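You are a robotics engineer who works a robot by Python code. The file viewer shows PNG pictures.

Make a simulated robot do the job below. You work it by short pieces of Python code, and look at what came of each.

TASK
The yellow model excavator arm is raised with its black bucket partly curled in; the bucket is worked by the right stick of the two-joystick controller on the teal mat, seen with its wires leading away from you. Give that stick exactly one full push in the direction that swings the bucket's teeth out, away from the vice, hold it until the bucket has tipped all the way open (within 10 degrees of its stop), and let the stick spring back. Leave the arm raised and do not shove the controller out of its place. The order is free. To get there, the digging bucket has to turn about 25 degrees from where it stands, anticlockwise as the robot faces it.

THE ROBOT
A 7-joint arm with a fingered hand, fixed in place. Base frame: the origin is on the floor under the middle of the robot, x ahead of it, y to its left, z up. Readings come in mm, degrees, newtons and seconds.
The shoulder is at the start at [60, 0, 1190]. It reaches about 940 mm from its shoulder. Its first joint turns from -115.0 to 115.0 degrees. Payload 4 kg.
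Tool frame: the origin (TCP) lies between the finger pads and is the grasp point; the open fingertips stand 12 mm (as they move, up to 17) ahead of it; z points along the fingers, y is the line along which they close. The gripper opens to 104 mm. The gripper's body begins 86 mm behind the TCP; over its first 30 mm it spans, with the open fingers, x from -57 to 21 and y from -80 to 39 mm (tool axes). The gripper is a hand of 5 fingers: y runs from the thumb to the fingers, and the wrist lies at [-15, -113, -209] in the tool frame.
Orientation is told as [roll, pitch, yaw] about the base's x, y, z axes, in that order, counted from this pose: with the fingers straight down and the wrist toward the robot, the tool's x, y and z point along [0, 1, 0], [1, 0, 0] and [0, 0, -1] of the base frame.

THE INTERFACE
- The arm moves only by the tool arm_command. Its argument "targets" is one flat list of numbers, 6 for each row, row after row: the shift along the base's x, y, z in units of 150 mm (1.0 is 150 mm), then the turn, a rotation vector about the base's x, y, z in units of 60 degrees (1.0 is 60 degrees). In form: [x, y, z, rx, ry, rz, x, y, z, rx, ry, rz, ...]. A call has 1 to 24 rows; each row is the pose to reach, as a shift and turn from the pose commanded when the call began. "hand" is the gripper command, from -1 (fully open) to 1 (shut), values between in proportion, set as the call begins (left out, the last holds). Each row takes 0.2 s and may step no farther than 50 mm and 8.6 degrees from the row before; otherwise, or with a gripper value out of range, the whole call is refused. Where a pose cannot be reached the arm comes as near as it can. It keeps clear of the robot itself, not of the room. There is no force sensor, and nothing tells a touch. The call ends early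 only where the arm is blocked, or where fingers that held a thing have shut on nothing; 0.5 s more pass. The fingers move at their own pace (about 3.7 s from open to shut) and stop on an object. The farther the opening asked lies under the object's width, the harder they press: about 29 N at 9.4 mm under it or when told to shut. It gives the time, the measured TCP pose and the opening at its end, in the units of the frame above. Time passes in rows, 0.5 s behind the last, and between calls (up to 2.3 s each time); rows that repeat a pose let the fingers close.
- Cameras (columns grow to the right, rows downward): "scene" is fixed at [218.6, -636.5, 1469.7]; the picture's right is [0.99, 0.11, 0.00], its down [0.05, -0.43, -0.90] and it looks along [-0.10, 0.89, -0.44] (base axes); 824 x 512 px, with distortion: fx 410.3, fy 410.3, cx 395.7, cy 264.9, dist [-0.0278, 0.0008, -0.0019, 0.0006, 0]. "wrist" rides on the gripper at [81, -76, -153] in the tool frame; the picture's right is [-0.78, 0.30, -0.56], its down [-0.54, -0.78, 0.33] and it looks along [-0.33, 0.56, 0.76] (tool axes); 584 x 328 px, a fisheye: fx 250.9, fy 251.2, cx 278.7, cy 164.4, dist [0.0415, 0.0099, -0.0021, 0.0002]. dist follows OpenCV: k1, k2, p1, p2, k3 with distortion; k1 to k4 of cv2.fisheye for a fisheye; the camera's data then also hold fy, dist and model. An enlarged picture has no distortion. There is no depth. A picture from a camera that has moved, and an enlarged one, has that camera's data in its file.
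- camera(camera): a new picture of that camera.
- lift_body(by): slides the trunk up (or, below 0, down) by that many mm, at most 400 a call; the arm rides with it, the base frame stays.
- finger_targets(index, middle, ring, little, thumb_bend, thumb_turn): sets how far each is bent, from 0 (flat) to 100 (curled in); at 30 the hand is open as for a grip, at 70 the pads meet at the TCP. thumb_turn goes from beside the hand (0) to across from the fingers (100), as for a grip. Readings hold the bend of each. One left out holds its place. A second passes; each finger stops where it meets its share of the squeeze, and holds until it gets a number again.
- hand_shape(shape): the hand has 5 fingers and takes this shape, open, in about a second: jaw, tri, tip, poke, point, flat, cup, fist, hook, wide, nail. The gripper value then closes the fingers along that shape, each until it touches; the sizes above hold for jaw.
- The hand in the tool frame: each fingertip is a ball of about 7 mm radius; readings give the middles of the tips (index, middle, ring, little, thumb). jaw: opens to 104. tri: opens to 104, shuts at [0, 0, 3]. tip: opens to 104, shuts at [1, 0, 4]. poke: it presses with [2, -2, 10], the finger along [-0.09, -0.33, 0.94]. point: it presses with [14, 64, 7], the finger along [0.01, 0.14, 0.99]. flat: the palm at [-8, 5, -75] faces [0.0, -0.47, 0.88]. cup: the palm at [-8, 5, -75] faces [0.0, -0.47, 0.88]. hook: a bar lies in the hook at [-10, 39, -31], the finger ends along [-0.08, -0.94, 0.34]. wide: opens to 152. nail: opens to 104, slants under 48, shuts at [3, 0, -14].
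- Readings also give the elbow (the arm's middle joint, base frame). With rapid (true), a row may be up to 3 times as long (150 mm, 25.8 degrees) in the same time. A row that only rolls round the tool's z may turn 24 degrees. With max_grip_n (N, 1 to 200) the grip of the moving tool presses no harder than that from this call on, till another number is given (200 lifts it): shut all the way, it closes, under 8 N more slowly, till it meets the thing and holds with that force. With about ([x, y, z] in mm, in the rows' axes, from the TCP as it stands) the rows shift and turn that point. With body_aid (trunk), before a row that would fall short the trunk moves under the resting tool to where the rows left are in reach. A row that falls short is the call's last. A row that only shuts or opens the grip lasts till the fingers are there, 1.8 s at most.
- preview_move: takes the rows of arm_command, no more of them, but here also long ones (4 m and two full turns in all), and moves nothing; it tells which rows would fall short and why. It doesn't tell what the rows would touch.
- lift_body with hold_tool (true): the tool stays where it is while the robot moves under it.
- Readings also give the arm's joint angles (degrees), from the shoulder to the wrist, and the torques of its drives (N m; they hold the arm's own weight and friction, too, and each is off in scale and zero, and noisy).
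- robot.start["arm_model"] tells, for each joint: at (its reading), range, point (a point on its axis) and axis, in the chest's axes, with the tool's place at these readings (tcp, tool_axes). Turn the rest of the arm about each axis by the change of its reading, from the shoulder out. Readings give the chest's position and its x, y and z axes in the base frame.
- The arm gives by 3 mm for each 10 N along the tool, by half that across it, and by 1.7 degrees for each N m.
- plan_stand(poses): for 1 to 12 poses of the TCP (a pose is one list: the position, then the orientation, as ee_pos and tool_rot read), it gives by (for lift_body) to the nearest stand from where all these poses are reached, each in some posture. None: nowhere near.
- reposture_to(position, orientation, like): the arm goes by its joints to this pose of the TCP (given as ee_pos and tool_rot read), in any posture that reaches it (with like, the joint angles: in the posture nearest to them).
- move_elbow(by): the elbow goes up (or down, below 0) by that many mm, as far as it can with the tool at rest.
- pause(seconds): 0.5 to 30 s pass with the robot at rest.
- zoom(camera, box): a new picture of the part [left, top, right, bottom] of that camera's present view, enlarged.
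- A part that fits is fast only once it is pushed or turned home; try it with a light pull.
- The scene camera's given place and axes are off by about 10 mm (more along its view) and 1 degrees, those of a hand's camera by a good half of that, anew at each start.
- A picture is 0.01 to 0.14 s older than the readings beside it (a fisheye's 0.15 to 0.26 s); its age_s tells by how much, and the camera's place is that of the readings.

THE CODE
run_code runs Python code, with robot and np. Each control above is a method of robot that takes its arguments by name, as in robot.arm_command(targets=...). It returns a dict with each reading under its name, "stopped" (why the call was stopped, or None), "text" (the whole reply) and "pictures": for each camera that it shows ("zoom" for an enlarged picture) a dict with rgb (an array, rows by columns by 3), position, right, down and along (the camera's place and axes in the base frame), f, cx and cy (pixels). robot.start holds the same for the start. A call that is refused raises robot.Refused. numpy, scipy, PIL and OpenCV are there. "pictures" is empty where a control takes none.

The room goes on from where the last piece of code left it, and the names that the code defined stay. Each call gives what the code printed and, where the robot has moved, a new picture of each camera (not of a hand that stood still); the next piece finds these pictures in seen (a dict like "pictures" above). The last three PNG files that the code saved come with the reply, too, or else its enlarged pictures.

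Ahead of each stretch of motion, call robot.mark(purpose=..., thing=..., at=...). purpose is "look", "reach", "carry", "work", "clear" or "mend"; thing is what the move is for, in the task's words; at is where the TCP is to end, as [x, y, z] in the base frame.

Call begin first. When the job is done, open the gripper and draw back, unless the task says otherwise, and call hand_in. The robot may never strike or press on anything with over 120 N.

Request:
begin()

```text
The code runs in /workdir/runs/start0.
time_s: 0.0
ee_pos: [155.2, 454.1, 1130.1]
tool_rot: [-0.1, 0.0, 0.0]
width: 103.7
shape: jaw
bend: [30.0, 30.0, 30.0, 30.0, 30.0, 97.0]
fingertips: [[4.8, 58.0, 3.0], [-10.8, 58.5, 3.8], [-26.6, 59.1, 0.4], [-42.4, 56.9, -19.3], [0.4, -59.2, 1.6]]
joint angles: [-83.6, 22.7, 11.1, 97.2, -44.3, 70.4, 113.2]
joint torques: [-0.04, -12.31, 0.36, -7.1, -0.81, 0.43, -0.03]
elbow: [72.9, 132.6, 1513.9]
trunk travel left (down, up): [-770.0, 220.0]
chest position: [-0.8, 2.0, 1190.0]
chest axes: [[1.0, 0.0004, -0.0001], [-0.0004, 1.0, -0.002], [0.0001, 0.002, 1.0]]
at 0 s; pictures: scene, wrist
```

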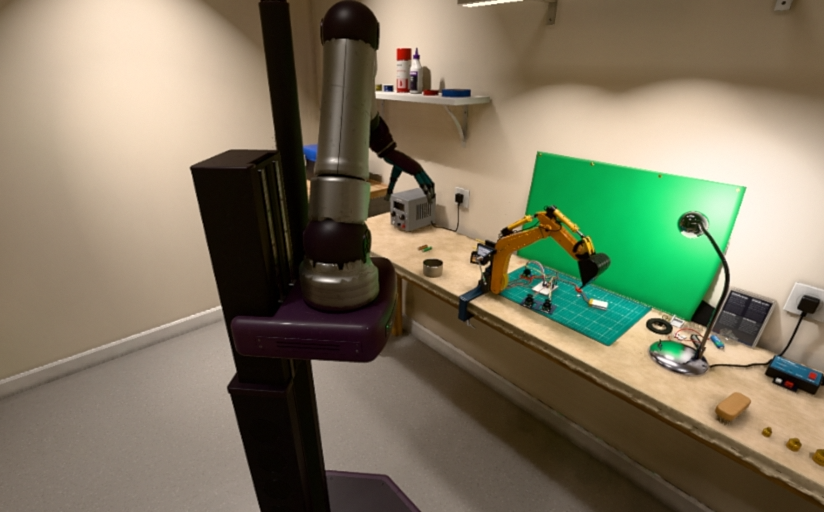

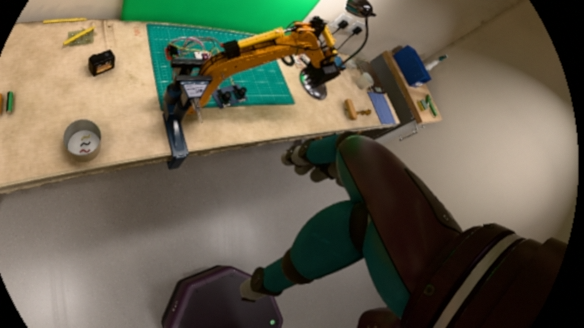

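```python
import json
from PIL import Image
print({k:(v if k not in ('pictures',) else None) for k,v in robot.start.items()})
for k,p in robot.start['pictures'].items():
    print(k,{a:b for a,b in p.items() if a!='rgb'})
z1=robot.zoom(camera='scene',box=[450,190,680,350])
z2=robot.zoom(camera='scene',box=[495,255,600,330])
z3=robot.zoom(camera='wrist',box=[150,20,350,140])
for z in (z1,z2,z3):
    p=z['pictures']['zoom']; print(p['rgb'].shape,{a:b for a,b in p.items() if a!='rgb'})
```

```text
{'stopped': None, 'text': 'time_s: 0.0\nee_pos: [155.2, 454.1, 1130.1]\ntool_rot: [-0.1, 0.0, 0.0]\nwidth: 103.7\nshape: jaw\nbend: [30.0, 30.0, 30.0, 30.0, 30.0, 97.0]\nfingertips: [[4.8, 58.0, 3.0], [-10.8, 58.5, 3.8], [-26.6, 59.1, 0.4], [-42.4, 56.9, -19.3], [0.4, -59.2, 1.6]]\njoint angles: [-83.6, 22.7, 11.1, 97.2, -44.3, 70.4, 113.2]\njoint torques: [-0.04, -12.31, 0.36, -7.1, -0.81, 0.43, -0.03]\nelbow: [72.9, 132.6, 1513.9]\ntrunk travel left (down, up): [-770.0, 220.0]\nchest position: [-0.8, 2.0, 1190.0]\nchest axes: [[1.0, 0.0004, -0.0001], [-0.0004, 1.0, -0.002], [0.0001, 0.002, 1.0]]', 'time_s': 0.0, 'ee_pos': [155.2, 454.1, 1130.1], 'tool_rot': [-0.1, 0.0, 0.0], 'width': 103.7, 'shape': 'jaw', 'bend': [30.0, 30.0, 30.0, 30.0, 30.0, 97.0], 'fingertips': [[4.8, 58.0, 3.0], [-10.8, 58.5, 3.8], [-26.6, 59.1, 0.4], [-42.4, 56.9, -19.3], [0.4, -59.2, 1.6]], 'joint angles': [-83.6, 22.7, 11.1, 97.2, -44.3, 70.4, 113.2], 'joint torques': [-0.04, -12.31, 0.36, -7.1, -0.81, 0.43, -0.03], 'elbow': [72.9, 132.6, 1513.9], 'trunk travel left (down, up)': [-770.0, 220.0], 'chest position': [-0.8, 2.0, 1190.0], 'chest axes': [[1.0, 0.0004, -0.0001], [-0.0004, 1.0, -0.002], [0.0001, 0.002, 1.0]], 'pictures': None, 'arm_model': {'at': [-83.63, 22.67, 11.1, 97.23, -44.27, 70.38, 113.25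], 'range': [[-112.0, 112.0], [-18.0, 155.0], [-147.0, 147.0], [2.0, 152.0], [-164.0, 164.0], [-115.0, 115.0], [-172.0, 172.0]], 'point': [[59.9, -2.2, -99.9], [59.9, -2.4, 0.1], [64.4, 37.6, 97.1], [74.9, 131.0, 323.4], [64.2, 228.1, 268.5], [41.4, 434.4, 152.0], [83.5, 434.5, 96.1]], 'axis': [[0.0001, 0.002, -1.0], [-0.9938, 0.111, 0.0001], [0.0427, 0.3811, 0.9235], [-0.9949, -0.0678, 0.074], [-0.0955, 0.8668, -0.4894], [-0.734, -0.3934, -0.5535], [0.6013, 0.0024, -0.799]], 'slides': [False, False, False, False, False, False, False], 'tcp': [154.8, 450.0, -57.2], 'tool_axes': [[-0.0003, 1.0, 0.0028], [1.0, 0.0004, -0.0007], [-0.0007, 0.0028, -1.0]]}}
scene {'position': array([ 218.6, -636.5, 1469.7]), 'right': array([0.9944, 0.1057, 0.    ]), 'down': array([ 0.0462, -0.435 , -0.8993]), 'along': array([-0.0951,  0.8942, -0.4374]), 'f': 410.3, 'cx': 395.7, 'cy': 264.9, 'fy': 410.3, 'dist': array([-0.0278,  0.0008, -0.0019,  0.0006,  0.    ]), 'model': 'radial', 'age_s': 0.107}
wrist {'position': array([  79.3,  536.1, 1283.4]), 'right': array([ 0.2962, -0.7763,  0.5564]), 'down': array([-0.7769, -0.5347, -0.3323]), 'along': array([ 0.5555, -0.3338, -0.7616]), 'f': 250.9, 'cx': 278.7, 'cy': 164.4, 'fy': 251.2, 'dist': array([ 0.0415,  0.0099, -0.0021,  0.0002]), 'model': 'fisheye', 'age_s': 0.196}
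(511, 824, 3) {'position': array([ 218.6, -636.5, 1469.7]), 'right': array([0.9944, 0.1057, 0.    ]), 'down': array([ 0.0462, -0.435 , -0.8993]), 'along': array([-0.0951,  0.8942, -0.4374]), 'f': 1292.3, 'cx': -127.8, 'cy': 237.6, 'age_s': 0.107}
(511, 824, 3) {'position': array([ 218.6, -636.5, 1469.7]), 'right': array([0.9944, 0.1057, 0.    ]), 'down': array([ 0.0462, -0.435 , -0.8993]), 'along': array([-0.0951,  0.8942, -0.4374]), 'f': 2768.1, 'cx': -617.8, 'cy': 66.6, 'age_s': 0.107}
(584, 584, 3) {'position': array([  79.3,  536.1, 1283.4]), 'right': array([ 0.2962, -0.7763,  0.5564]), 'down': array([-0.7769, -0.5347, -0.3323]), 'along': array([ 0.5555, -0.3338, -0.7616]), 'f': 618.3, 'cx': 384.0, 'cy': 537.4, 'age_s': 0.196}
at 0 s; pictures: 002_zoom.png, 003_zoom.png, 004_zoom.png
```

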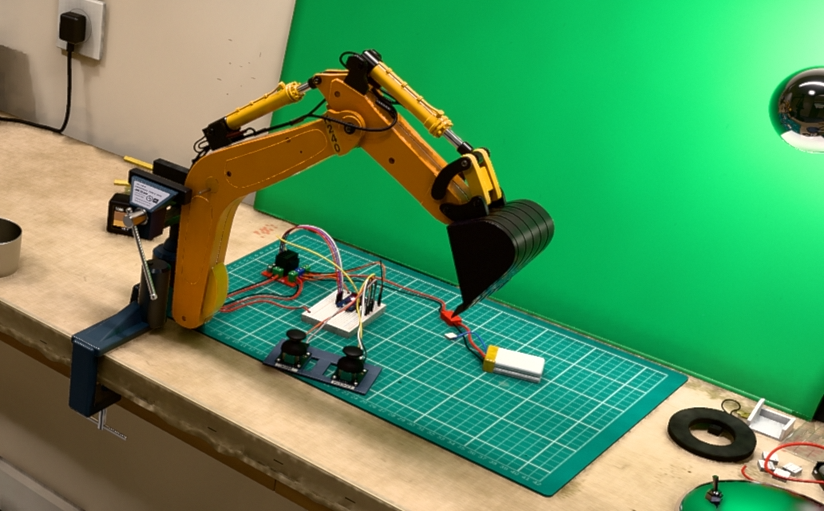

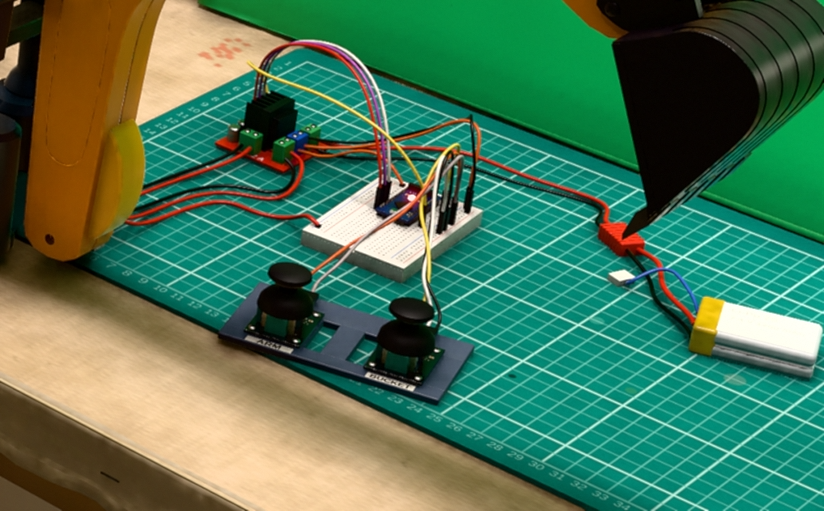

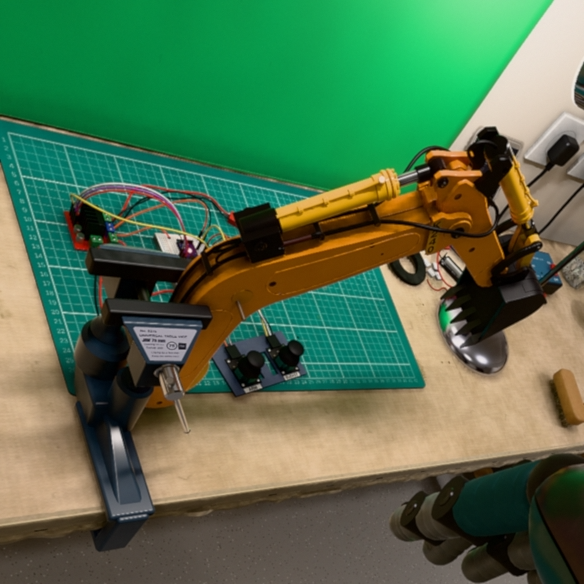

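```python
Z={}
Z['s_all']=z1['pictures']['zoom'];Z['s_mid']=z2['pictures']['zoom'];Z['w_all']=z3['pictures']['zoom']
Z['s_ctl']=robot.zoom(camera='scene',box=[515,285,565,320])['pictures']['zoom']
Z['w_ctl']=robot.zoom(camera='wrist',box=[208,75,256,115])['pictures']['zoom']
Z['s_bkt']=robot.zoom(camera='scene',box=[550,225,630,295])['pictures']['zoom']
for k in ('s_ctl','w_ctl','s_bkt'):
    p=Z[k]; print(p['rgb'].shape,{a:b for a,b in p.items() if a!='rgb'})
```

```text
(511, 824, 3) {'position': array([ 218.6, -636.5, 1469.7]), 'right': array([0.9944, 0.1057, 0.    ]), 'down': array([ 0.0462, -0.435 , -0.8993]), 'along': array([-0.0951,  0.8942, -0.4374]), 'f': 5933.8, 'cx': -1682.8, 'cy': -292.3, 'age_s': 0.107}
(584, 584, 3) {'position': array([  79.3,  536.1, 1283.4]), 'right': array([ 0.2962, -0.7763,  0.5564]), 'down': array([-0.7769, -0.5347, -0.3323]), 'along': array([ 0.5555, -0.3338, -0.7616]), 'f': 2178.6, 'cx': 718.2, 'cy': 921.5, 'age_s': 0.196}
(511, 824, 3) {'position': array([ 218.6, -636.5, 1469.7]), 'right': array([0.9944, 0.1057, 0.    ]), 'down': array([ 0.0462, -0.435 , -0.8993]), 'along': array([-0.0951,  0.8942, -0.4374]), 'f': 2970.6, 'cx': -1004.0, 'cy': 289.3, 'age_s': 0.107}
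at 0 s; pictures: 005_zoom.png, 006_zoom.png, 007_zoom.png
```

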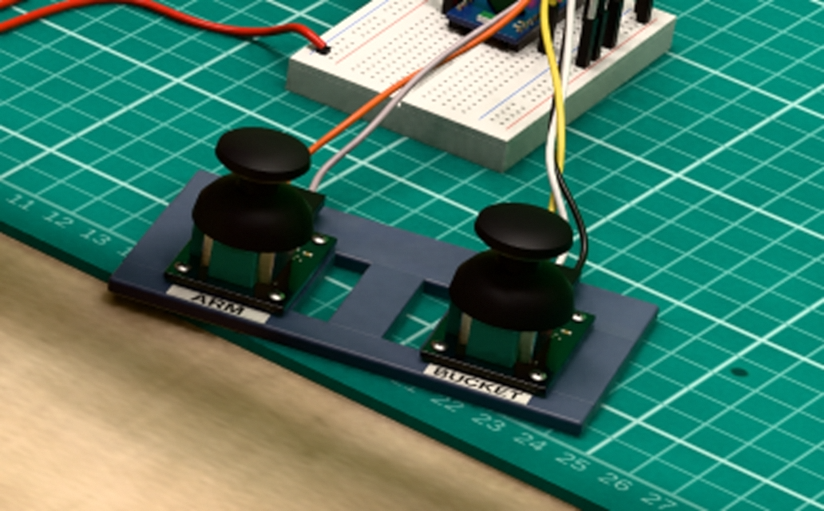

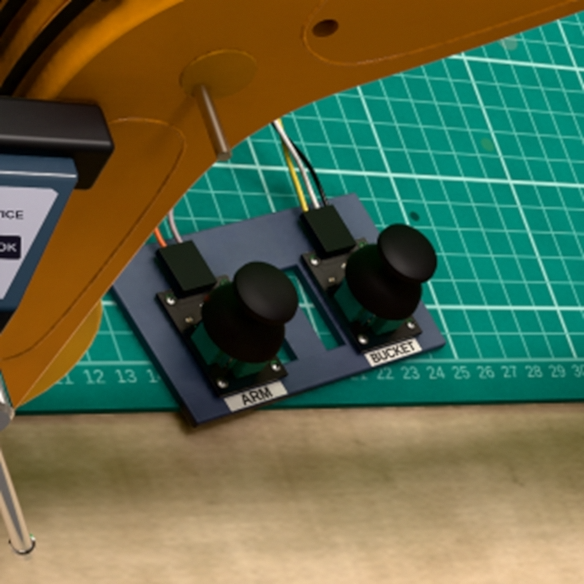

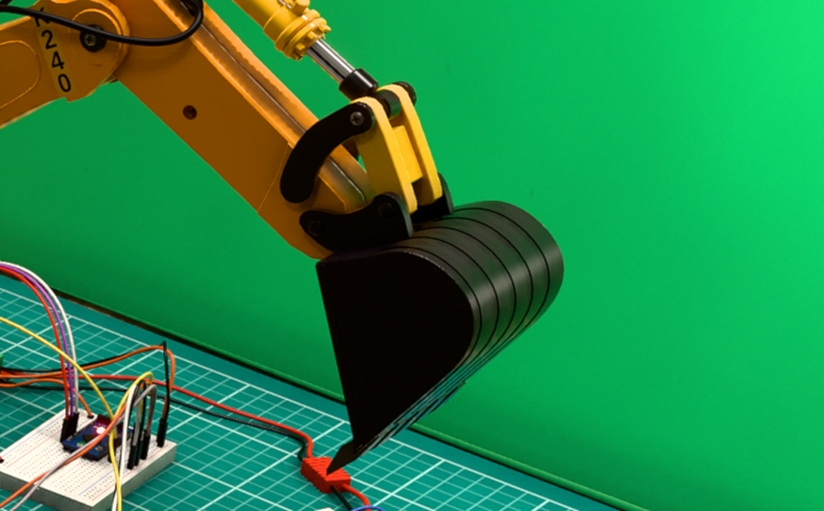

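```python
def ray(p,uv):
    d=np.array(p['right'])*(uv[0]-p['cx'])/p['f']+np.array(p['down'])*(uv[1]-p['cy'])/p['f']+np.array(p['along'])
    return np.array(p['position'],float),d/np.linalg.norm(d)
def tri(*obs):
    A=np.zeros((3,3));b=np.zeros(3);rs=[]
    for p,uv in obs:
        o,d=ray(p,uv);M=np.eye(3)-np.outer(d,d);A+=M;b+=M@o;rs.append((o,M))
    x=np.linalg.solve(A,b)
    return x,[float(np.linalg.norm(M@(x-o))) for o,M in rs]
def proj(p,X):
    v=np.array(X,float)-p['position']
    return np.array([p['cx']+p['f']*(v@p['right'])/(v@p['along']),p['cy']+p['f']*(v@p['down'])/(v@p['along'])])
np.set_printoptions(precision=2,suppress=True)
pts={'capR':((524,228),(407,253)),'capL':((263,151),(266,292)),'FL':((108,281),(195,424)),'FR':((582,425),(446,343)),'BR':((659,305),(357,194)),
'lblB':((478,384),(392,353)),'lblA':((218,304),(256,397)),'sRfl':((440,346),(362,340)),'sRfr':((538,376),(411,325)),'sLfl':((182,269),(222,384)),'sLfr':((277,296),(275,367)),'spot':((739,372),(415,216))}
P={}
for k,(a,b) in pts.items():
    x,e=tri((Z['s_ctl'],a),(Z['w_ctl'],b));P[k]=x;print(k,x,np.round(e,1))
for k,(a,b) in {'matFR':((547,496),(425,387)),'boomjoint':((349,127),(459,232)),'top':((372,55),(490,132)),'viceknob':((131,218),(172,385)),'vicehandle_end':((154,297),(186,431)),'tooth':((453,316),(452,340))}.items():
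    x,e=tri((Z['s_all'],a),(Z['w_all'],b));P[k]=x;print(k,x,np.round(e,1))
Z['w_bkt']=robot.zoom(camera='wrist',box=[280,20,360,100])['pictures']['zoom']
Z['s_wide']=robot.zoom(camera='scene',box=[380,140,824,420])['pictures']['zoom']
Z['s_hand']=robot.zoom(camera='scene',box=[350,110,470,220])['pictures']['zoom']
```

```text
capR [568.5  499.17 810.27] [5.8 5.8]
capL [519.44 525.92 811.75] [4.7 4.7]
FL [490.21 521.2  780.46] [3.7 3.7]
FR [579.48 472.23 778.71] [5.7 5.7]
BR [605.96 519.11 780.9 ] [6.1 6.1]
lblB [560.71 484.9  779.91] [5.4 5.4]
lblA [511.59 511.41 781.42] [4.3 4.3]
sRfl [554.47 494.75 783.  ] [5.3 5.3]
sRfr [572.59 484.64 782.69] [5.6 5.6]
sLfl [505.41 521.25 784.17] [4.1 4.1]
sLfr [523.63 511.66 783.77] [4.7 4.7]
spot [619.   500.44 776.29] [6.1 6.1]
matFR [700.62 331.77 770.  ] [7.9 7.9]
boomjoint [ 518.88  464.34 1053.47] [8. 8.]
top [ 535.53  490.52 1109.86] [9.2 9.2]
viceknob [352.17 563.36 917.39] [1.2 1.2]
vicehandle_end [379.52 539.86 840.84] [1.9 1.9]
tooth [608.95 381.43 916.01] [7.5 7.5]
at 0 s; pictures: 008_zoom.png, 009_zoom.png, 010_zoom.png
```

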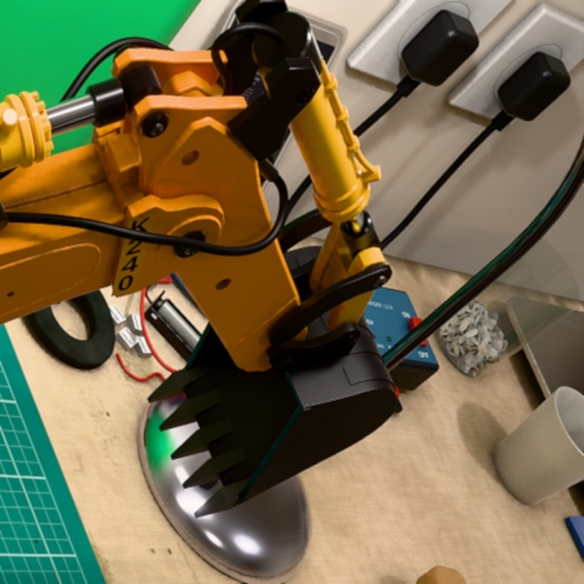

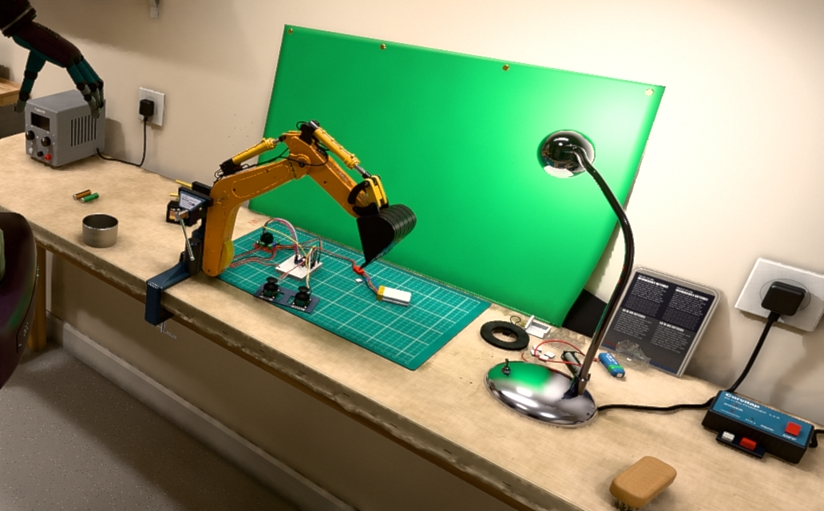

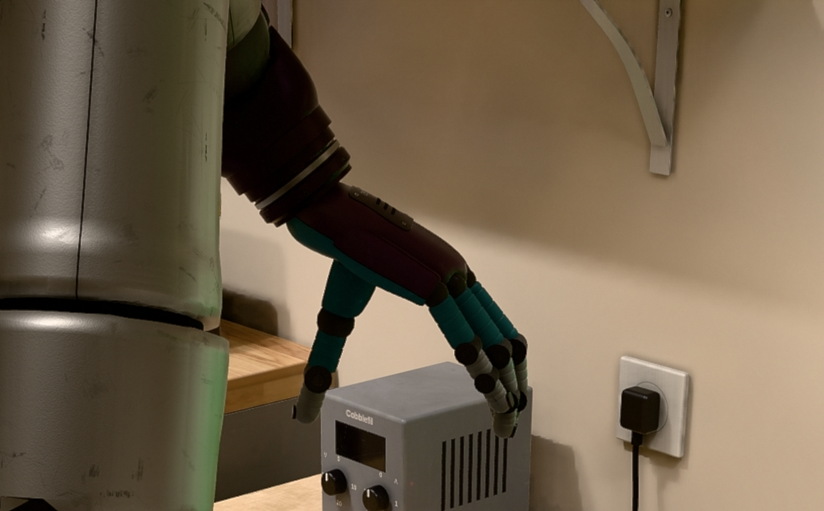

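```python
Z['s_card']=robot.zoom(camera='scene',box=[700,280,800,355])['pictures']['zoom']
Z['s_vice']=robot.zoom(camera='scene',box=[450,215,570,325])['pictures']['zoom']
Z['w_vice']=robot.zoom(camera='wrist',box=[150,40,280,170])['pictures']['zoom']
```

```text
at 0 s; pictures: 011_zoom.png, 012_zoom.png, 013_zoom.png
```

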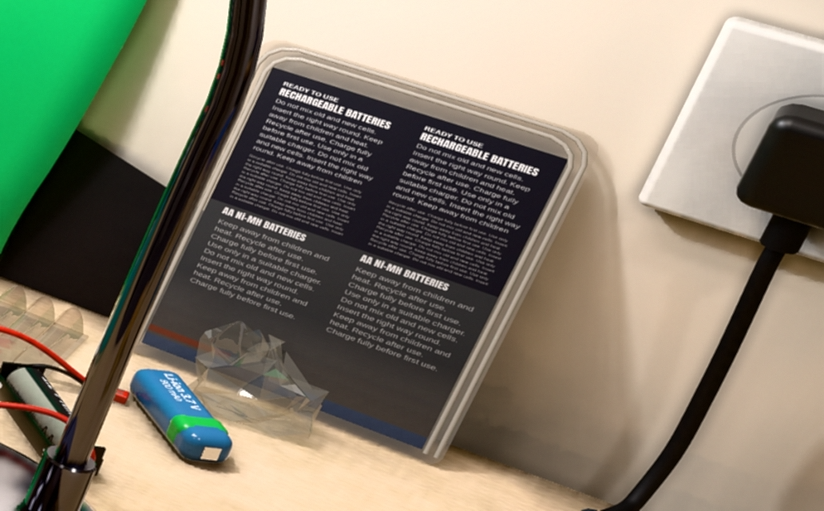

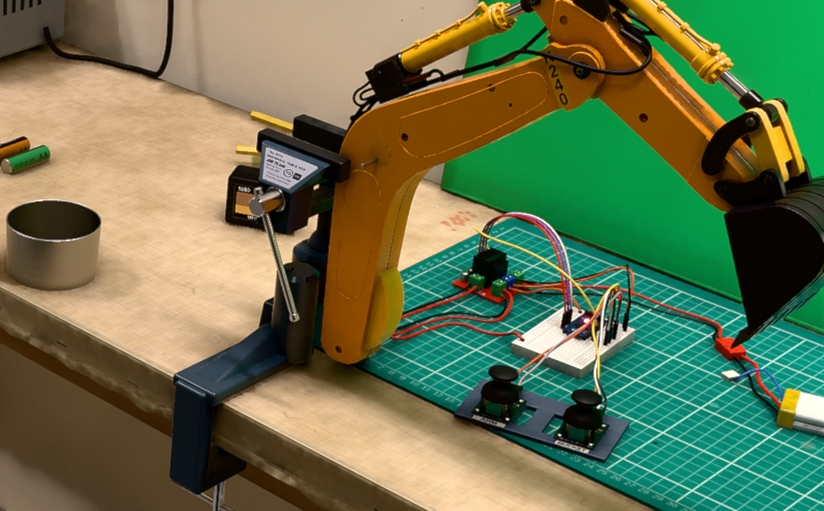

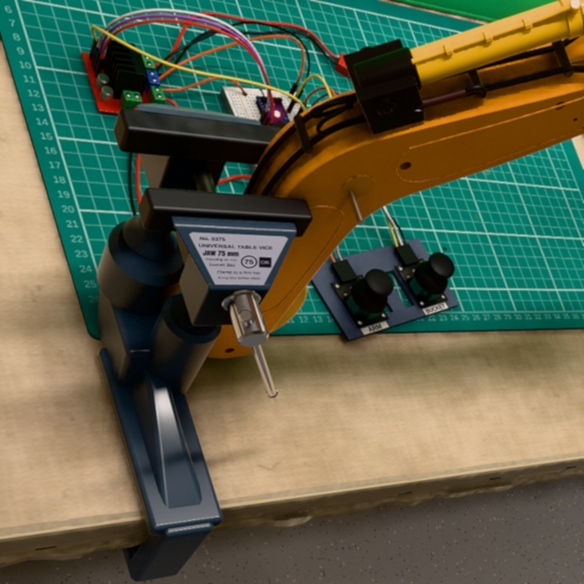

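```python
from scipy.spatial.transform import Rotation as Rot
for k,(a,b) in {'hole1':((404,137),(405,166)),'hole0':((339,350),(229,351)),'pin_tip':((362,164),(360,219)),'handle_end':((294,318),(272,393)),'knob':((256,207),(256,339)),'clampFL':((175,376),(152,531)),'clampFR':((213,393),(221,522)),'lbl75':((287,173),(249,262))}.items():
    x,e=tri((Z['s_vice'],a),(Z['w_vice'],b));P[k]=x;print(k,x,np.round(e,1))
for k,(a,b) in {'joint':((91,39),(193,242)),'hole2':((190,112),(223,284)),'link':((357,118),(384,274)),'toothN':((329,470),(197,514)),'bktcorner':((317,262),(287,372))}.items():
    x,e=tri((Z['s_bkt'],a),(Z['w_bkt'],b));P[k]=x;print(k,x,np.round(e,1))
d=P['hole2']-P['hole0'];ang=np.degrees(np.arctan2(d[1],d[0]));print('bench dir',ang)
tb=np.array([np.cos(np.radians(ang)),np.sin(np.radians(ang)),0]);nb=np.array([-tb[1],tb[0],0])
for k,x in P.items():
    v=x-P['capR'];print(k,np.round([v@tb,v@nb,v[2]]))
R0=np.array([[0,1,0],[1,0,0],[0,0,-1.]]).T
def Rtool(rpy): return Rot.from_euler('xyz',rpy,degrees=True).as_matrix()@R0
def rpy_of(R): return Rot.from_matrix(R@R0.T).as_euler('xyz',degrees=True)
cur_p=np.array(robot.start['ee_pos']);cur_R=Rtool(robot.start['tool_rot'])
def row(p,R,p0=None,Rr=None):
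    p0=cur_p if p0 is None else p0; Rr=cur_R if Rr is None else Rr
    return list((np.array(p)-p0)/150)+list(Rot.from_matrix(R@Rr.T).as_rotvec(degrees=True)/60)
for rpy in ([0,-20,45],[0,-30,45],[0,-20,60],[0,-30,60]):
    R=Rtool(rpy)
    print(rpy,R[:,2])
    print(robot.preview_move(targets=row(P['capR']+[-100,-80,90],R)+row(P['capR']+[-25,12,0],R))['text'])
```

```text
hole1 [437.2  548.16 973.01] [4.9 4.9]
hole0 [416.88 571.98 799.07] [2.5 2.5]
pin_tip [413.06 550.99 952.04] [3.9 3.9]
handle_end [379.5  539.8  841.16] [1.2 1.2]
knob [348.27 557.44 915.98] [1.5 1.5]
clampFL [302.73 549.69 784.9 ] [0.4 0.4]
clampFR [327.37 523.99 787.26] [1.2 1.2]
lbl75 [368.67 577.31 932.92] [2.3 2.3]
joint [ 519.04  464.23 1052.55] [7.3 7.3]
hole2 [ 553.06  442.24 1031.94] [8.5 8.5]
link [ 596.86  395.16 1050.92] [8.2 8.2]
toothN [604.36 371.96 920.54] [7.9 7.9]
bktcorner [593.84 392.82 997.77] [5. 5.]
bench dir -43.613216276718894
capR [0. 0. 0.]
capL [-54. -14.   1.]
FL [-72. -38. -30.]
FR [ 27. -12. -32.]
BR [ 13.  40. -29.]
lblB [  4. -16. -30.]
lblA [-50. -30. -29.]
sRfl [ -7. -13. -27.]
sRfr [ 13.  -8. -28.]
sLfl [-61. -28. -26.]
sLfr [-41. -22. -27.]
spot [ 36.  36. -34.]
matFR [211. -30. -40.]
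boomjoint [-12. -59. 243.]
top [-18. -29. 300.]
viceknob [-201. -103.  107.]
vicehandle_end [-165. -101.   31.]
tooth [110. -57. 106.]
hole1 [-129.  -55.  163.]
hole0 [-160.  -52.  -11.]
pin_tip [-148.  -70.  142.]
handle_end [-165. -101.   31.]
knob [-200. -110.  106.]
clampFL [-227. -147.  -25.]
clampFR [-192. -148.  -23.]
lbl75 [-199.  -81.  123.]
joint [-12. -59. 242.]
hole2 [ 28. -52. 222.]
link [ 92. -56. 241.]
toothN [114. -67. 110.]
bktcorner [ 92. -60. 187.]
[0, -20, 45] [ 0.24  0.24 -0.94]
every row is in reach
fingertips at the last pose, as now bent (base frame): [[578.0, 554.0, 828.0], [591.0, 543.0, 828.0], [602.0, 530.0, 832.0], [607.0, 513.0, 849.0], [504.0, 472.0, 789.0]]
[0, -30, 45] [ 0.35  0.35 -0.87]
would fall short: row 1, 2 (row 1: joint 5 at its end (1 is at the shoulder); short by 50.0 mm and 7.0 degrees; another posture of the arm reaches the last pose; with body_aid the robot looks for a place from which the rows are in reach)
fingertips at the last pose, as now bent (base frame): [[575.0, 551.0, 838.0], [588.0, 540.0, 837.0], [599.0, 527.0, 841.0], [602.0, 508.0, 856.0], [508.0, 475.0, 780.0]]
[0, -20, 60] [ 0.17  0.3  -0.94]
every row is in reach
fingertips at the last pose, as now bent (base frame): [[566.0, 562.0, 828.0], [581.0, 554.0, 828.0], [595.0, 545.0, 832.0], [604.0, 530.0, 849.0], [516.0, 463.0, 789.0]]
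[0, -30, 60] [ 0.25  0.43 -0.87]
would fall short: row 1, 2 (row 1: joint 5 at its end (1 is at the shoulder); short by 84.0 mm and 14.0 degrees; another posture of the arm reaches the last pose; with body_aid the robot looks for a place from which the rows are in reach)
fingertips at the last pose, as now bent (base frame): [[564.0, 558.0, 838.0], [579.0, 551.0, 837.0], [593.0, 541.0, 841.0], [600.0, 524.0, 856.0], [518.0, 467.0, 780.0]]
at 0 s; pictures: scene, wrist
```

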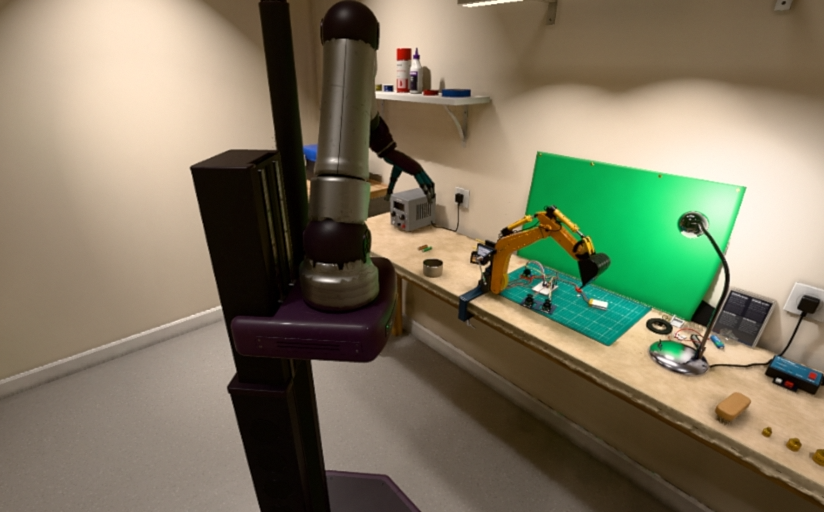

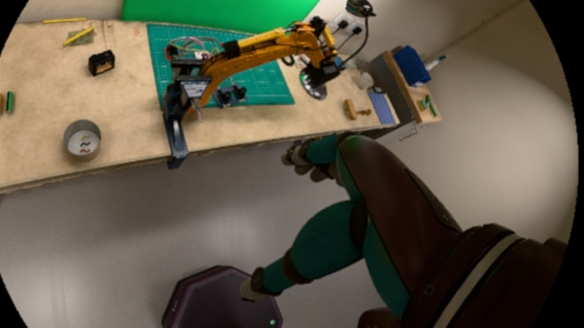

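```python
am=robot.start['arm_model']
q0=np.array(am['at']);AP=np.array(am['point']);AX=np.array(am['axis']);AX/=np.linalg.norm(AX,axis=1)[:,None]
chest=np.array(robot.start['chest position'])
def fk(q,ch=chest):
    R=np.eye(3);t=np.zeros(3);ps=[];axs=[]
    for i in range(7):
        ps.append(R@AP[i]+t+ch);axs.append(R@AX[i])
        Ri=Rot.from_rotvec(AX[i]*np.radians(q[i]-q0[i])).as_matrix()
        t=R@(AP[i]-Ri@AP[i])+t;R=R@Ri
    return R@np.array(am['tcp'])+t+ch,R@np.array(am['tool_axes']).T,np.array(ps),np.array(axs)
def ik(q,p,Rd,ch=chest):
    q=q.copy()
    for _ in range(100):
        x,R,ps,axs=fk(q,ch)
        e=np.r_[(p-x)/300,Rot.from_matrix(Rd@R.T).as_rotvec()]
        J=np.vstack([np.cross(axs,x-ps).T/300,axs.T])
        q+=np.degrees(J.T@np.linalg.solve(J@J.T+1e-3*np.eye(6),e))*0.5
    return q
def path(p0,Ra,p1,Rb,n,ease=True):
    rv=Rot.from_matrix(Rb@Ra.T).as_rotvec();out=[]
    for i in range(1,n+1):
        s=i/n
        if ease: s=0.5*s+0.5*(3*s*s-2*s**3)
        out.append((p0+(p1-p0)*s,Rot.from_rotvec(rv*s).as_matrix()@Ra))
    return out
mid=(P['capR']+P['capL'])/2
for rpy in ([0,-20,60],[0,-15,60],[0,-20,45],[0,-15,70]):
  for dz in (0,-200):
    R=Rtool(rpy);pre=mid-nb*90+[0,0,70];ch=chest+[0,0,dz]
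    q=q0.copy();qs=[]
    pp=path(cur_p+[0,0,dz],cur_R,pre,R,12)+path(pre,R,mid,R,4)
    for p,Rr in pp:
        q=ik(q,p,Rr,ch);qs.append(q)
    print(rpy,dz);print(np.round(np.array(qs)[[2,5,8,11,15]]))
    if dz==0: print(robot.preview_move(targets=sum([row(p,Rr) for p,Rr in pp],[]))['text'])
```

```text
[0, -20, 60] 0
[[ -78.   25.    7.  107.  -58.   50.  112.]
 [ -73.   33.   -5.  113. -106.   24.  139.]
 [ -41.   50.   11.  107. -171.   30.  167.]
 [ -25.   64.   19.   95. -204.   29.  172.]
 [ -27.   81.   23.   67. -212.   19.  175.]]
every row is in reach
fingertips at the last pose, as now bent (base frame): [[566.0, 563.0, 829.0], [582.0, 555.0, 828.0], [596.0, 546.0, 832.0], [604.0, 531.0, 849.0], [516.0, 464.0, 790.0]]
[0, -20, 60] -200
[[ -77.   20.    8.  104.  -54.   54.  106.]
 [ -68.   20.    1.  111.  -73.   27.  101.]
 [ -37.   27.   16.  108. -140.   10.  138.]
 [  -8.   42.   43.  100. -168.    6.  136.]
 [ -19.   59.   35.   79. -169.    4.  133.]]
[0, -15, 60] 0
[[ -78.   25.    7.  106.  -57.   50.  111.]
 [ -72.   33.   -5.  112.  -97.   22.  129.]
 [ -40.   49.   13.  105. -164.   24.  159.]
 [ -21.   64.   26.   93. -195.   20.  159.]
 [ -25.   82.   29.   65. -200.    9.  159.]]
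every row is in reach
fingertips at the last pose, as now bent (base frame): [[567.0, 564.0, 824.0], [582.0, 557.0, 823.0], [596.0, 547.0, 827.0], [606.0, 534.0, 845.0], [515.0, 463.0, 795.0]]
[0, -15, 60] -200
[[-77.  20.   8. 104. -53.  54. 104.]
 [-65.  20.   3. 109. -66.  28.  93.]
 [-61.  27. -13. 105. -79.  -4.  85.]
 [-52.  35. -16.  96. -83. -22.  77.]
 [-50.  54. -15.  76. -85. -22.  82.]]
[0, -20, 45] 0
[[ -79.   25.    7.  105.  -57.   53.  114.]
 [ -75.   35.   -5.  111.  -91.   30.  132.]
 [ -55.   49.    0.  107. -150.   31.  166.]
 [ -41.   61.    6.   97. -177.   35.  172.]
 [ -42.   78.    5.   70. -177.   25.  172.]]
every row is in reach
fingertips at the last pose, as now bent (base frame): [[579.0, 555.0, 829.0], [592.0, 544.0, 828.0], [603.0, 531.0, 832.0], [607.0, 515.0, 849.0], [505.0, 473.0, 790.0]]
[0, -20, 45] -200
[[ -78.   21.    8.  103.  -53.   57.  107.]
 [ -70.   22.    1.  108.  -70.   35.  104.]
 [ -60.   27.   -6.  107. -111.   14.  127.]
 [ -32.   34.   18.  102. -152.   14.  145.]
 [ -37.   52.   14.   82. -151.   12.  142.]]
[0, -15, 70] 0
[[ -77.   24.    7.  107.  -58.   49.  110.]
 [ -70.   33.   -5.  113. -107.   19.  134.]
 [ -30.   51.   22.  104. -176.   21.  157.]
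 [ -10.   70.   39.   90. -208.   10.  152.]
 [ -15.   90.   48.   61. -215.   -3.  147.]]
every row is in reach
fingertips at the last pose, as now bent (base frame): [[557.0, 567.0, 824.0], [574.0, 563.0, 823.0], [589.0, 556.0, 827.0], [601.0, 544.0, 845.0], [524.0, 459.0, 795.0]]
[0, -15, 70] -200
[[-76.  20.   9. 105. -53.  52. 103.]
 [-63.  20.   3. 110. -66.  23.  89.]
 [-29.  29.  24. 104. -78.   2.  67.]
 [  5.  58.  68.  93. -69.  18.  15.]
 [ -6.  74.  66.  72. -70.  21.   3.]]
at 0 s; pictures: scene, wrist
```

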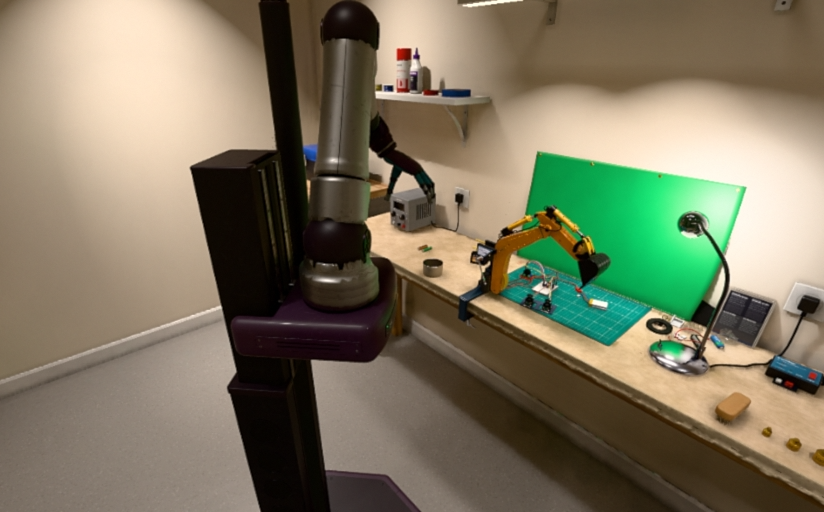

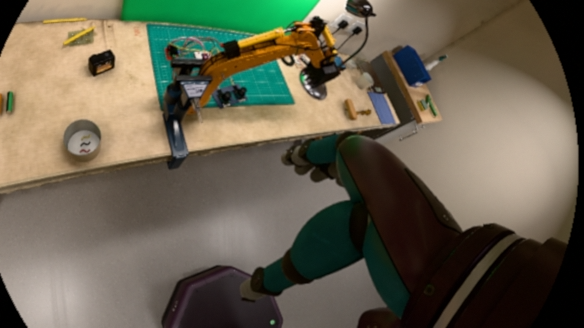

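```python
def path2(pre,pitch,yaw,n,ya,pa):
    out=[]
    for i in range(1,n+1):
        s=i/n; e=0.5*s+0.5*(3*s*s-2*s**3)
        sy=min(1,s/ya); sy=0.7*sy+0.3*(3*sy*sy-2*sy**3)
        sp=max(0,(s-pa)/(1-pa)); sp=3*sp*sp-2*sp**3
        out.append((cur_p+(pre-cur_p)*e,Rtool([0,-pitch*sp,yaw*sy])))
    return out
pre=mid-nb*80+[0,0,70]
for ya,pa in ((1,0),(0.8,0),(0.6,0),(0.6,0.3),(0.8,0.4),(1,0.5),(0.6,0.5)):
    pp=path2(pre,20,60,14,ya,pa)
    R=pp[-1][1]
    pp2=pp+path(pre,R,mid,R,4)+path(mid,R,mid,Rtool([0,-45,50]),4)
    q=q0.copy();qs=[]
    for p,Rr in pp2:
        q=ik(q,p,Rr);qs.append(q)
    print(ya,pa);print(np.round(np.array(qs)[[2,4,6,8,10,13,17]])[:,[2,4,5,6]].T)
    print(robot.preview_move(targets=sum([row(p,Rr) for p,Rr in pp2],[]))['text'].split('\n')[0])
```

```text
1 0
[[   8.    3.   -5.    2.   11.   20.   24.]
 [ -54.  -69.  -99. -144. -173. -204. -211.]
 [  54.   40.   25.   27.   31.   27.   18.]
 [ 109.  112.  131.  158.  166.  171.  174.]]
would fall short: row 20, 21, 22 (row 20: the arm would meet the robot's body; short by 1.0 mm and 7.0 degrees; another posture of the arm reaches the last pose; with body_aid the robot looks for a place from which the rows are in reach)
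0.8 0
[[   8.    3.   -3.   12.   22.   25.   28.]
 [ -55.  -73. -117. -161. -189. -201. -208.]
 [  52.   34.   21.   26.   27.   26.   17.]
 [ 107.  110.  139.  159.  162.  164.  166.]]
would fall short: row 20, 21, 22 (row 20: the arm would meet the robot's body; short by 1.0 mm and 7.0 degrees; another posture of the arm reaches the last pose; with body_aid the robot looks for a place from which the rows are in reach)
0.6 0
[[   9.    2.   11.   26.   29.   31.   34.]
 [ -57.  -80. -143. -174. -185. -196. -202.]
 [  47.   25.   18.   23.   26.   25.   15.]
 [ 103.  107.  146.  152.  153.  154.  154.]]
would fall short: row 20, 21, 22 (row 20: the arm would meet the robot's body; short by 1.0 mm and 7.0 degrees; another posture of the arm reaches the last pose; with body_aid the robot looks for a place from which the rows are in reach)
0.6 0.3
[[   9.    6.    5.   32.   39.   43.   43.]
 [ -54.  -64. -116. -154. -170. -184. -188.]
 [  47.   26.    9.   17.   23.   23.   14.]
 [ 100.   90.  121.  131.  131.  131.  130.]]
every row is in reach
0.8 0.4
[[   9.    6.   -2.   16.   33.   39.   40.]
 [ -52.  -61.  -77. -142. -173. -189. -194.]
 [  51.   34.   15.   17.   21.   23.   14.]
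 [ 104.   96.   98.  137.  140.  140.  140.]]
every row is in reach
1 0.5
[[   9.    6.    2.   -3.   21.   35.   37.]
 [ -51.  -59.  -69. -116. -158. -193. -199.]
 [  54.   39.   23.   11.   24.   24.   15.]
 [ 106.  100.   96.  131.  145.  148.  148.]]
every row is in reach
0.6 0.5
[[  9.   7.   5. -19. -28. -29. -27.]
 [-54. -63. -71. -63. -43. -33. -35.]
 [ 47.  26.   8. -17. -33. -45. -36.]
 [100.  89.  76.  65.  49.  43.  49.]]
every row is in reach
at 0 s; pictures: scene, wrist
```

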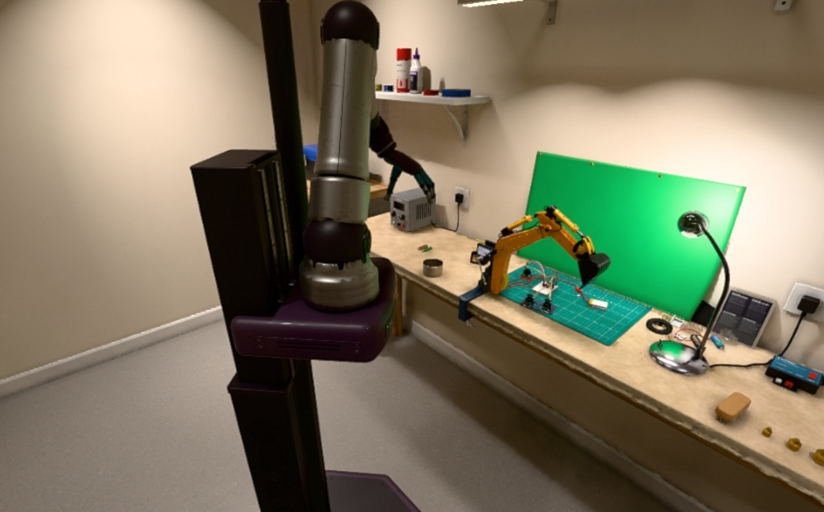

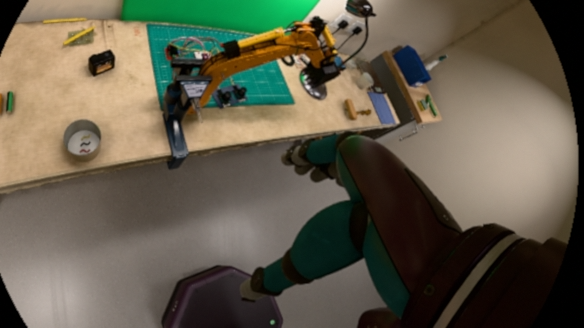

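```python
pp=path2(pre,20,60,14,0.6,0.5)
robot.mark(purpose='reach',thing='right stick of the controller',at=[float(v) for v in pre])
r=robot.hand_shape(shape='poke');print(r['text'])
r=robot.arm_command(targets=[float(v) for v in sum([row(p,Rr) for p,Rr in pp],[])]);print(r['text'])
cur_p,cur_R=pp[-1]
r1=r
```

```text
time_s: 1.6
ee_pos: [155.4, 454.2, 1130.5]
tool_rot: [-0.1, 0.0, 0.0]
width: 0.0
shape: poke
bend: [67.0, 91.0, 93.0, 93.0, 100.0, 95.0]
fingertips: [[1.3, 6.0, 4.8], [-8.6, -3.5, -44.8], [-25.5, -7.3, -54.0], [-38.1, -8.6, -57.2], [10.6, 1.9, -38.5]]
joint angles: [-83.6, 22.7, 11.1, 97.1, -44.2, 70.5, 113.1]
joint torques: [0.01, -12.84, 0.47, -7.15, -0.72, 0.41, -0.07]
elbow: [72.9, 132.6, 1513.9]
trunk travel left (down, up): [-770.0, 220.0]
chest position: [-0.9, 2.0, 1190.0]
chest axes: [[1.0, 0.0, 0.0], [0.0, 1.0, -0.002], [0.0, 0.002, 1.0]]
time_s: 5.8
ee_pos: [487.9, 453.5, 882.5]
tool_rot: [0.1, -19.8, 59.8]
width: 0.0
shape: poke
bend: [71.0, 93.0, 95.0, 96.0, 100.0, 100.0]
fingertips: [[3.0, 0.0, 2.7], [-9.6, -4.5, -47.1], [-25.2, -7.5, -55.3], [-37.5, -9.0, -62.2], [5.7, -3.0, -40.9]]
joint angles: [-60.5, 65.7, -27.6, 93.8, -32.9, -44.5, 40.9]
joint torques: [-0.42, -18.73, -3.56, -4.13, 0.63, -0.8, -0.05]
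elbow: [216.7, 274.1, 1333.5]
joints allow a turn about the tool's z of: [210.0, -320.0]
trunk travel left (down, up): [-770.0, 220.0]
chest position: [1.6, 2.4, 1190.5]
chest axes: [[1.0, 0.0, -0.0012], [0.0, 1.0, -0.0022], [0.0012, 0.0022, 1.0]]
at 6 s; pictures: scene, wrist
```

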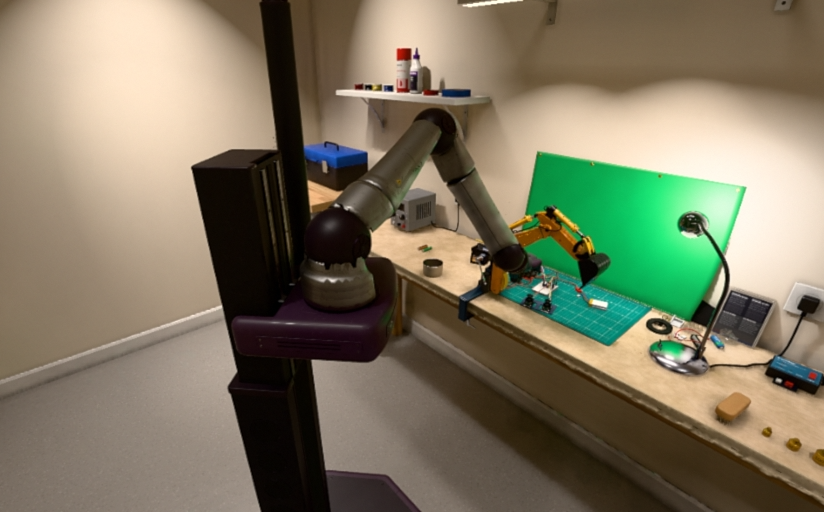

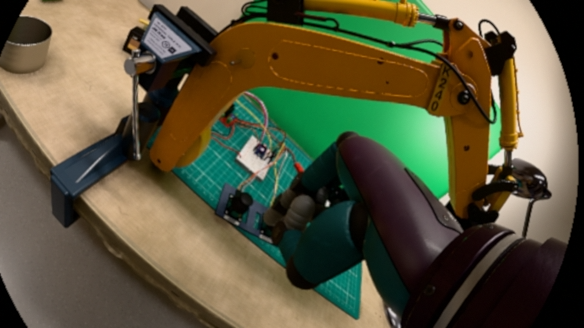

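```python
Z['w1_ctl']=robot.zoom(camera='wrist',box=[210,165,310,265])['pictures']['zoom']
Z['w1_mid']=robot.zoom(camera='wrist',box=[130,30,330,230])['pictures']['zoom']
Z['s1']=robot.zoom(camera='scene',box=[480,240,600,325])['pictures']['zoom']
for k in ('w1_ctl','w1_mid','s1'):
    p=Z[k]; print(p['rgb'].shape,{a:b for a,b in p.items() if a!='rgb'})
tip=np.array(r1['ee_pos'])+Rtool(r1['tool_rot'])@r1['fingertips'][0]
print(proj(Z['w1_ctl'],tip),proj(Z['s1'],tip),proj(Z['w1_ctl'],P['capL']),proj(Z['w1_ctl'],P['capR']))
```

```text
(584, 584, 3) {'position': array([ 355. ,  387. , 1000.6]), 'right': array([ 0.72, -0.31,  0.62]), 'down': array([ 0.15, -0.8 , -0.58]), 'along': array([ 0.68,  0.51, -0.53]), 'f': 1364.7, 'cx': 402.6, 'cy': -3.5, 'age_s': 0.174}
(584, 584, 3) {'position': array([ 355. ,  387. , 1000.6]), 'right': array([ 0.72, -0.31,  0.62]), 'down': array([ 0.15, -0.8 , -0.58]), 'along': array([ 0.68,  0.51, -0.53]), 'f': 610.7, 'cx': 445.4, 'cy': 402.0, 'age_s': 0.174}
(511, 824, 3) {'position': array([ 218.6, -636.5, 1469.7]), 'right': array([0.99, 0.11, 0.  ]), 'down': array([ 0.05, -0.43, -0.9 ]), 'along': array([-0.1 ,  0.89, -0.44]), 'f': 2446.1, 'cx': -452.9, 'cy': 148.5, 'age_s': 0.085}
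[380.62 244.24] [318.03 285.12] [193.03 103.68] [399.24 230.51]
at 6 s; pictures: 035_zoom.png, 036_zoom.png, 037_zoom.png
```

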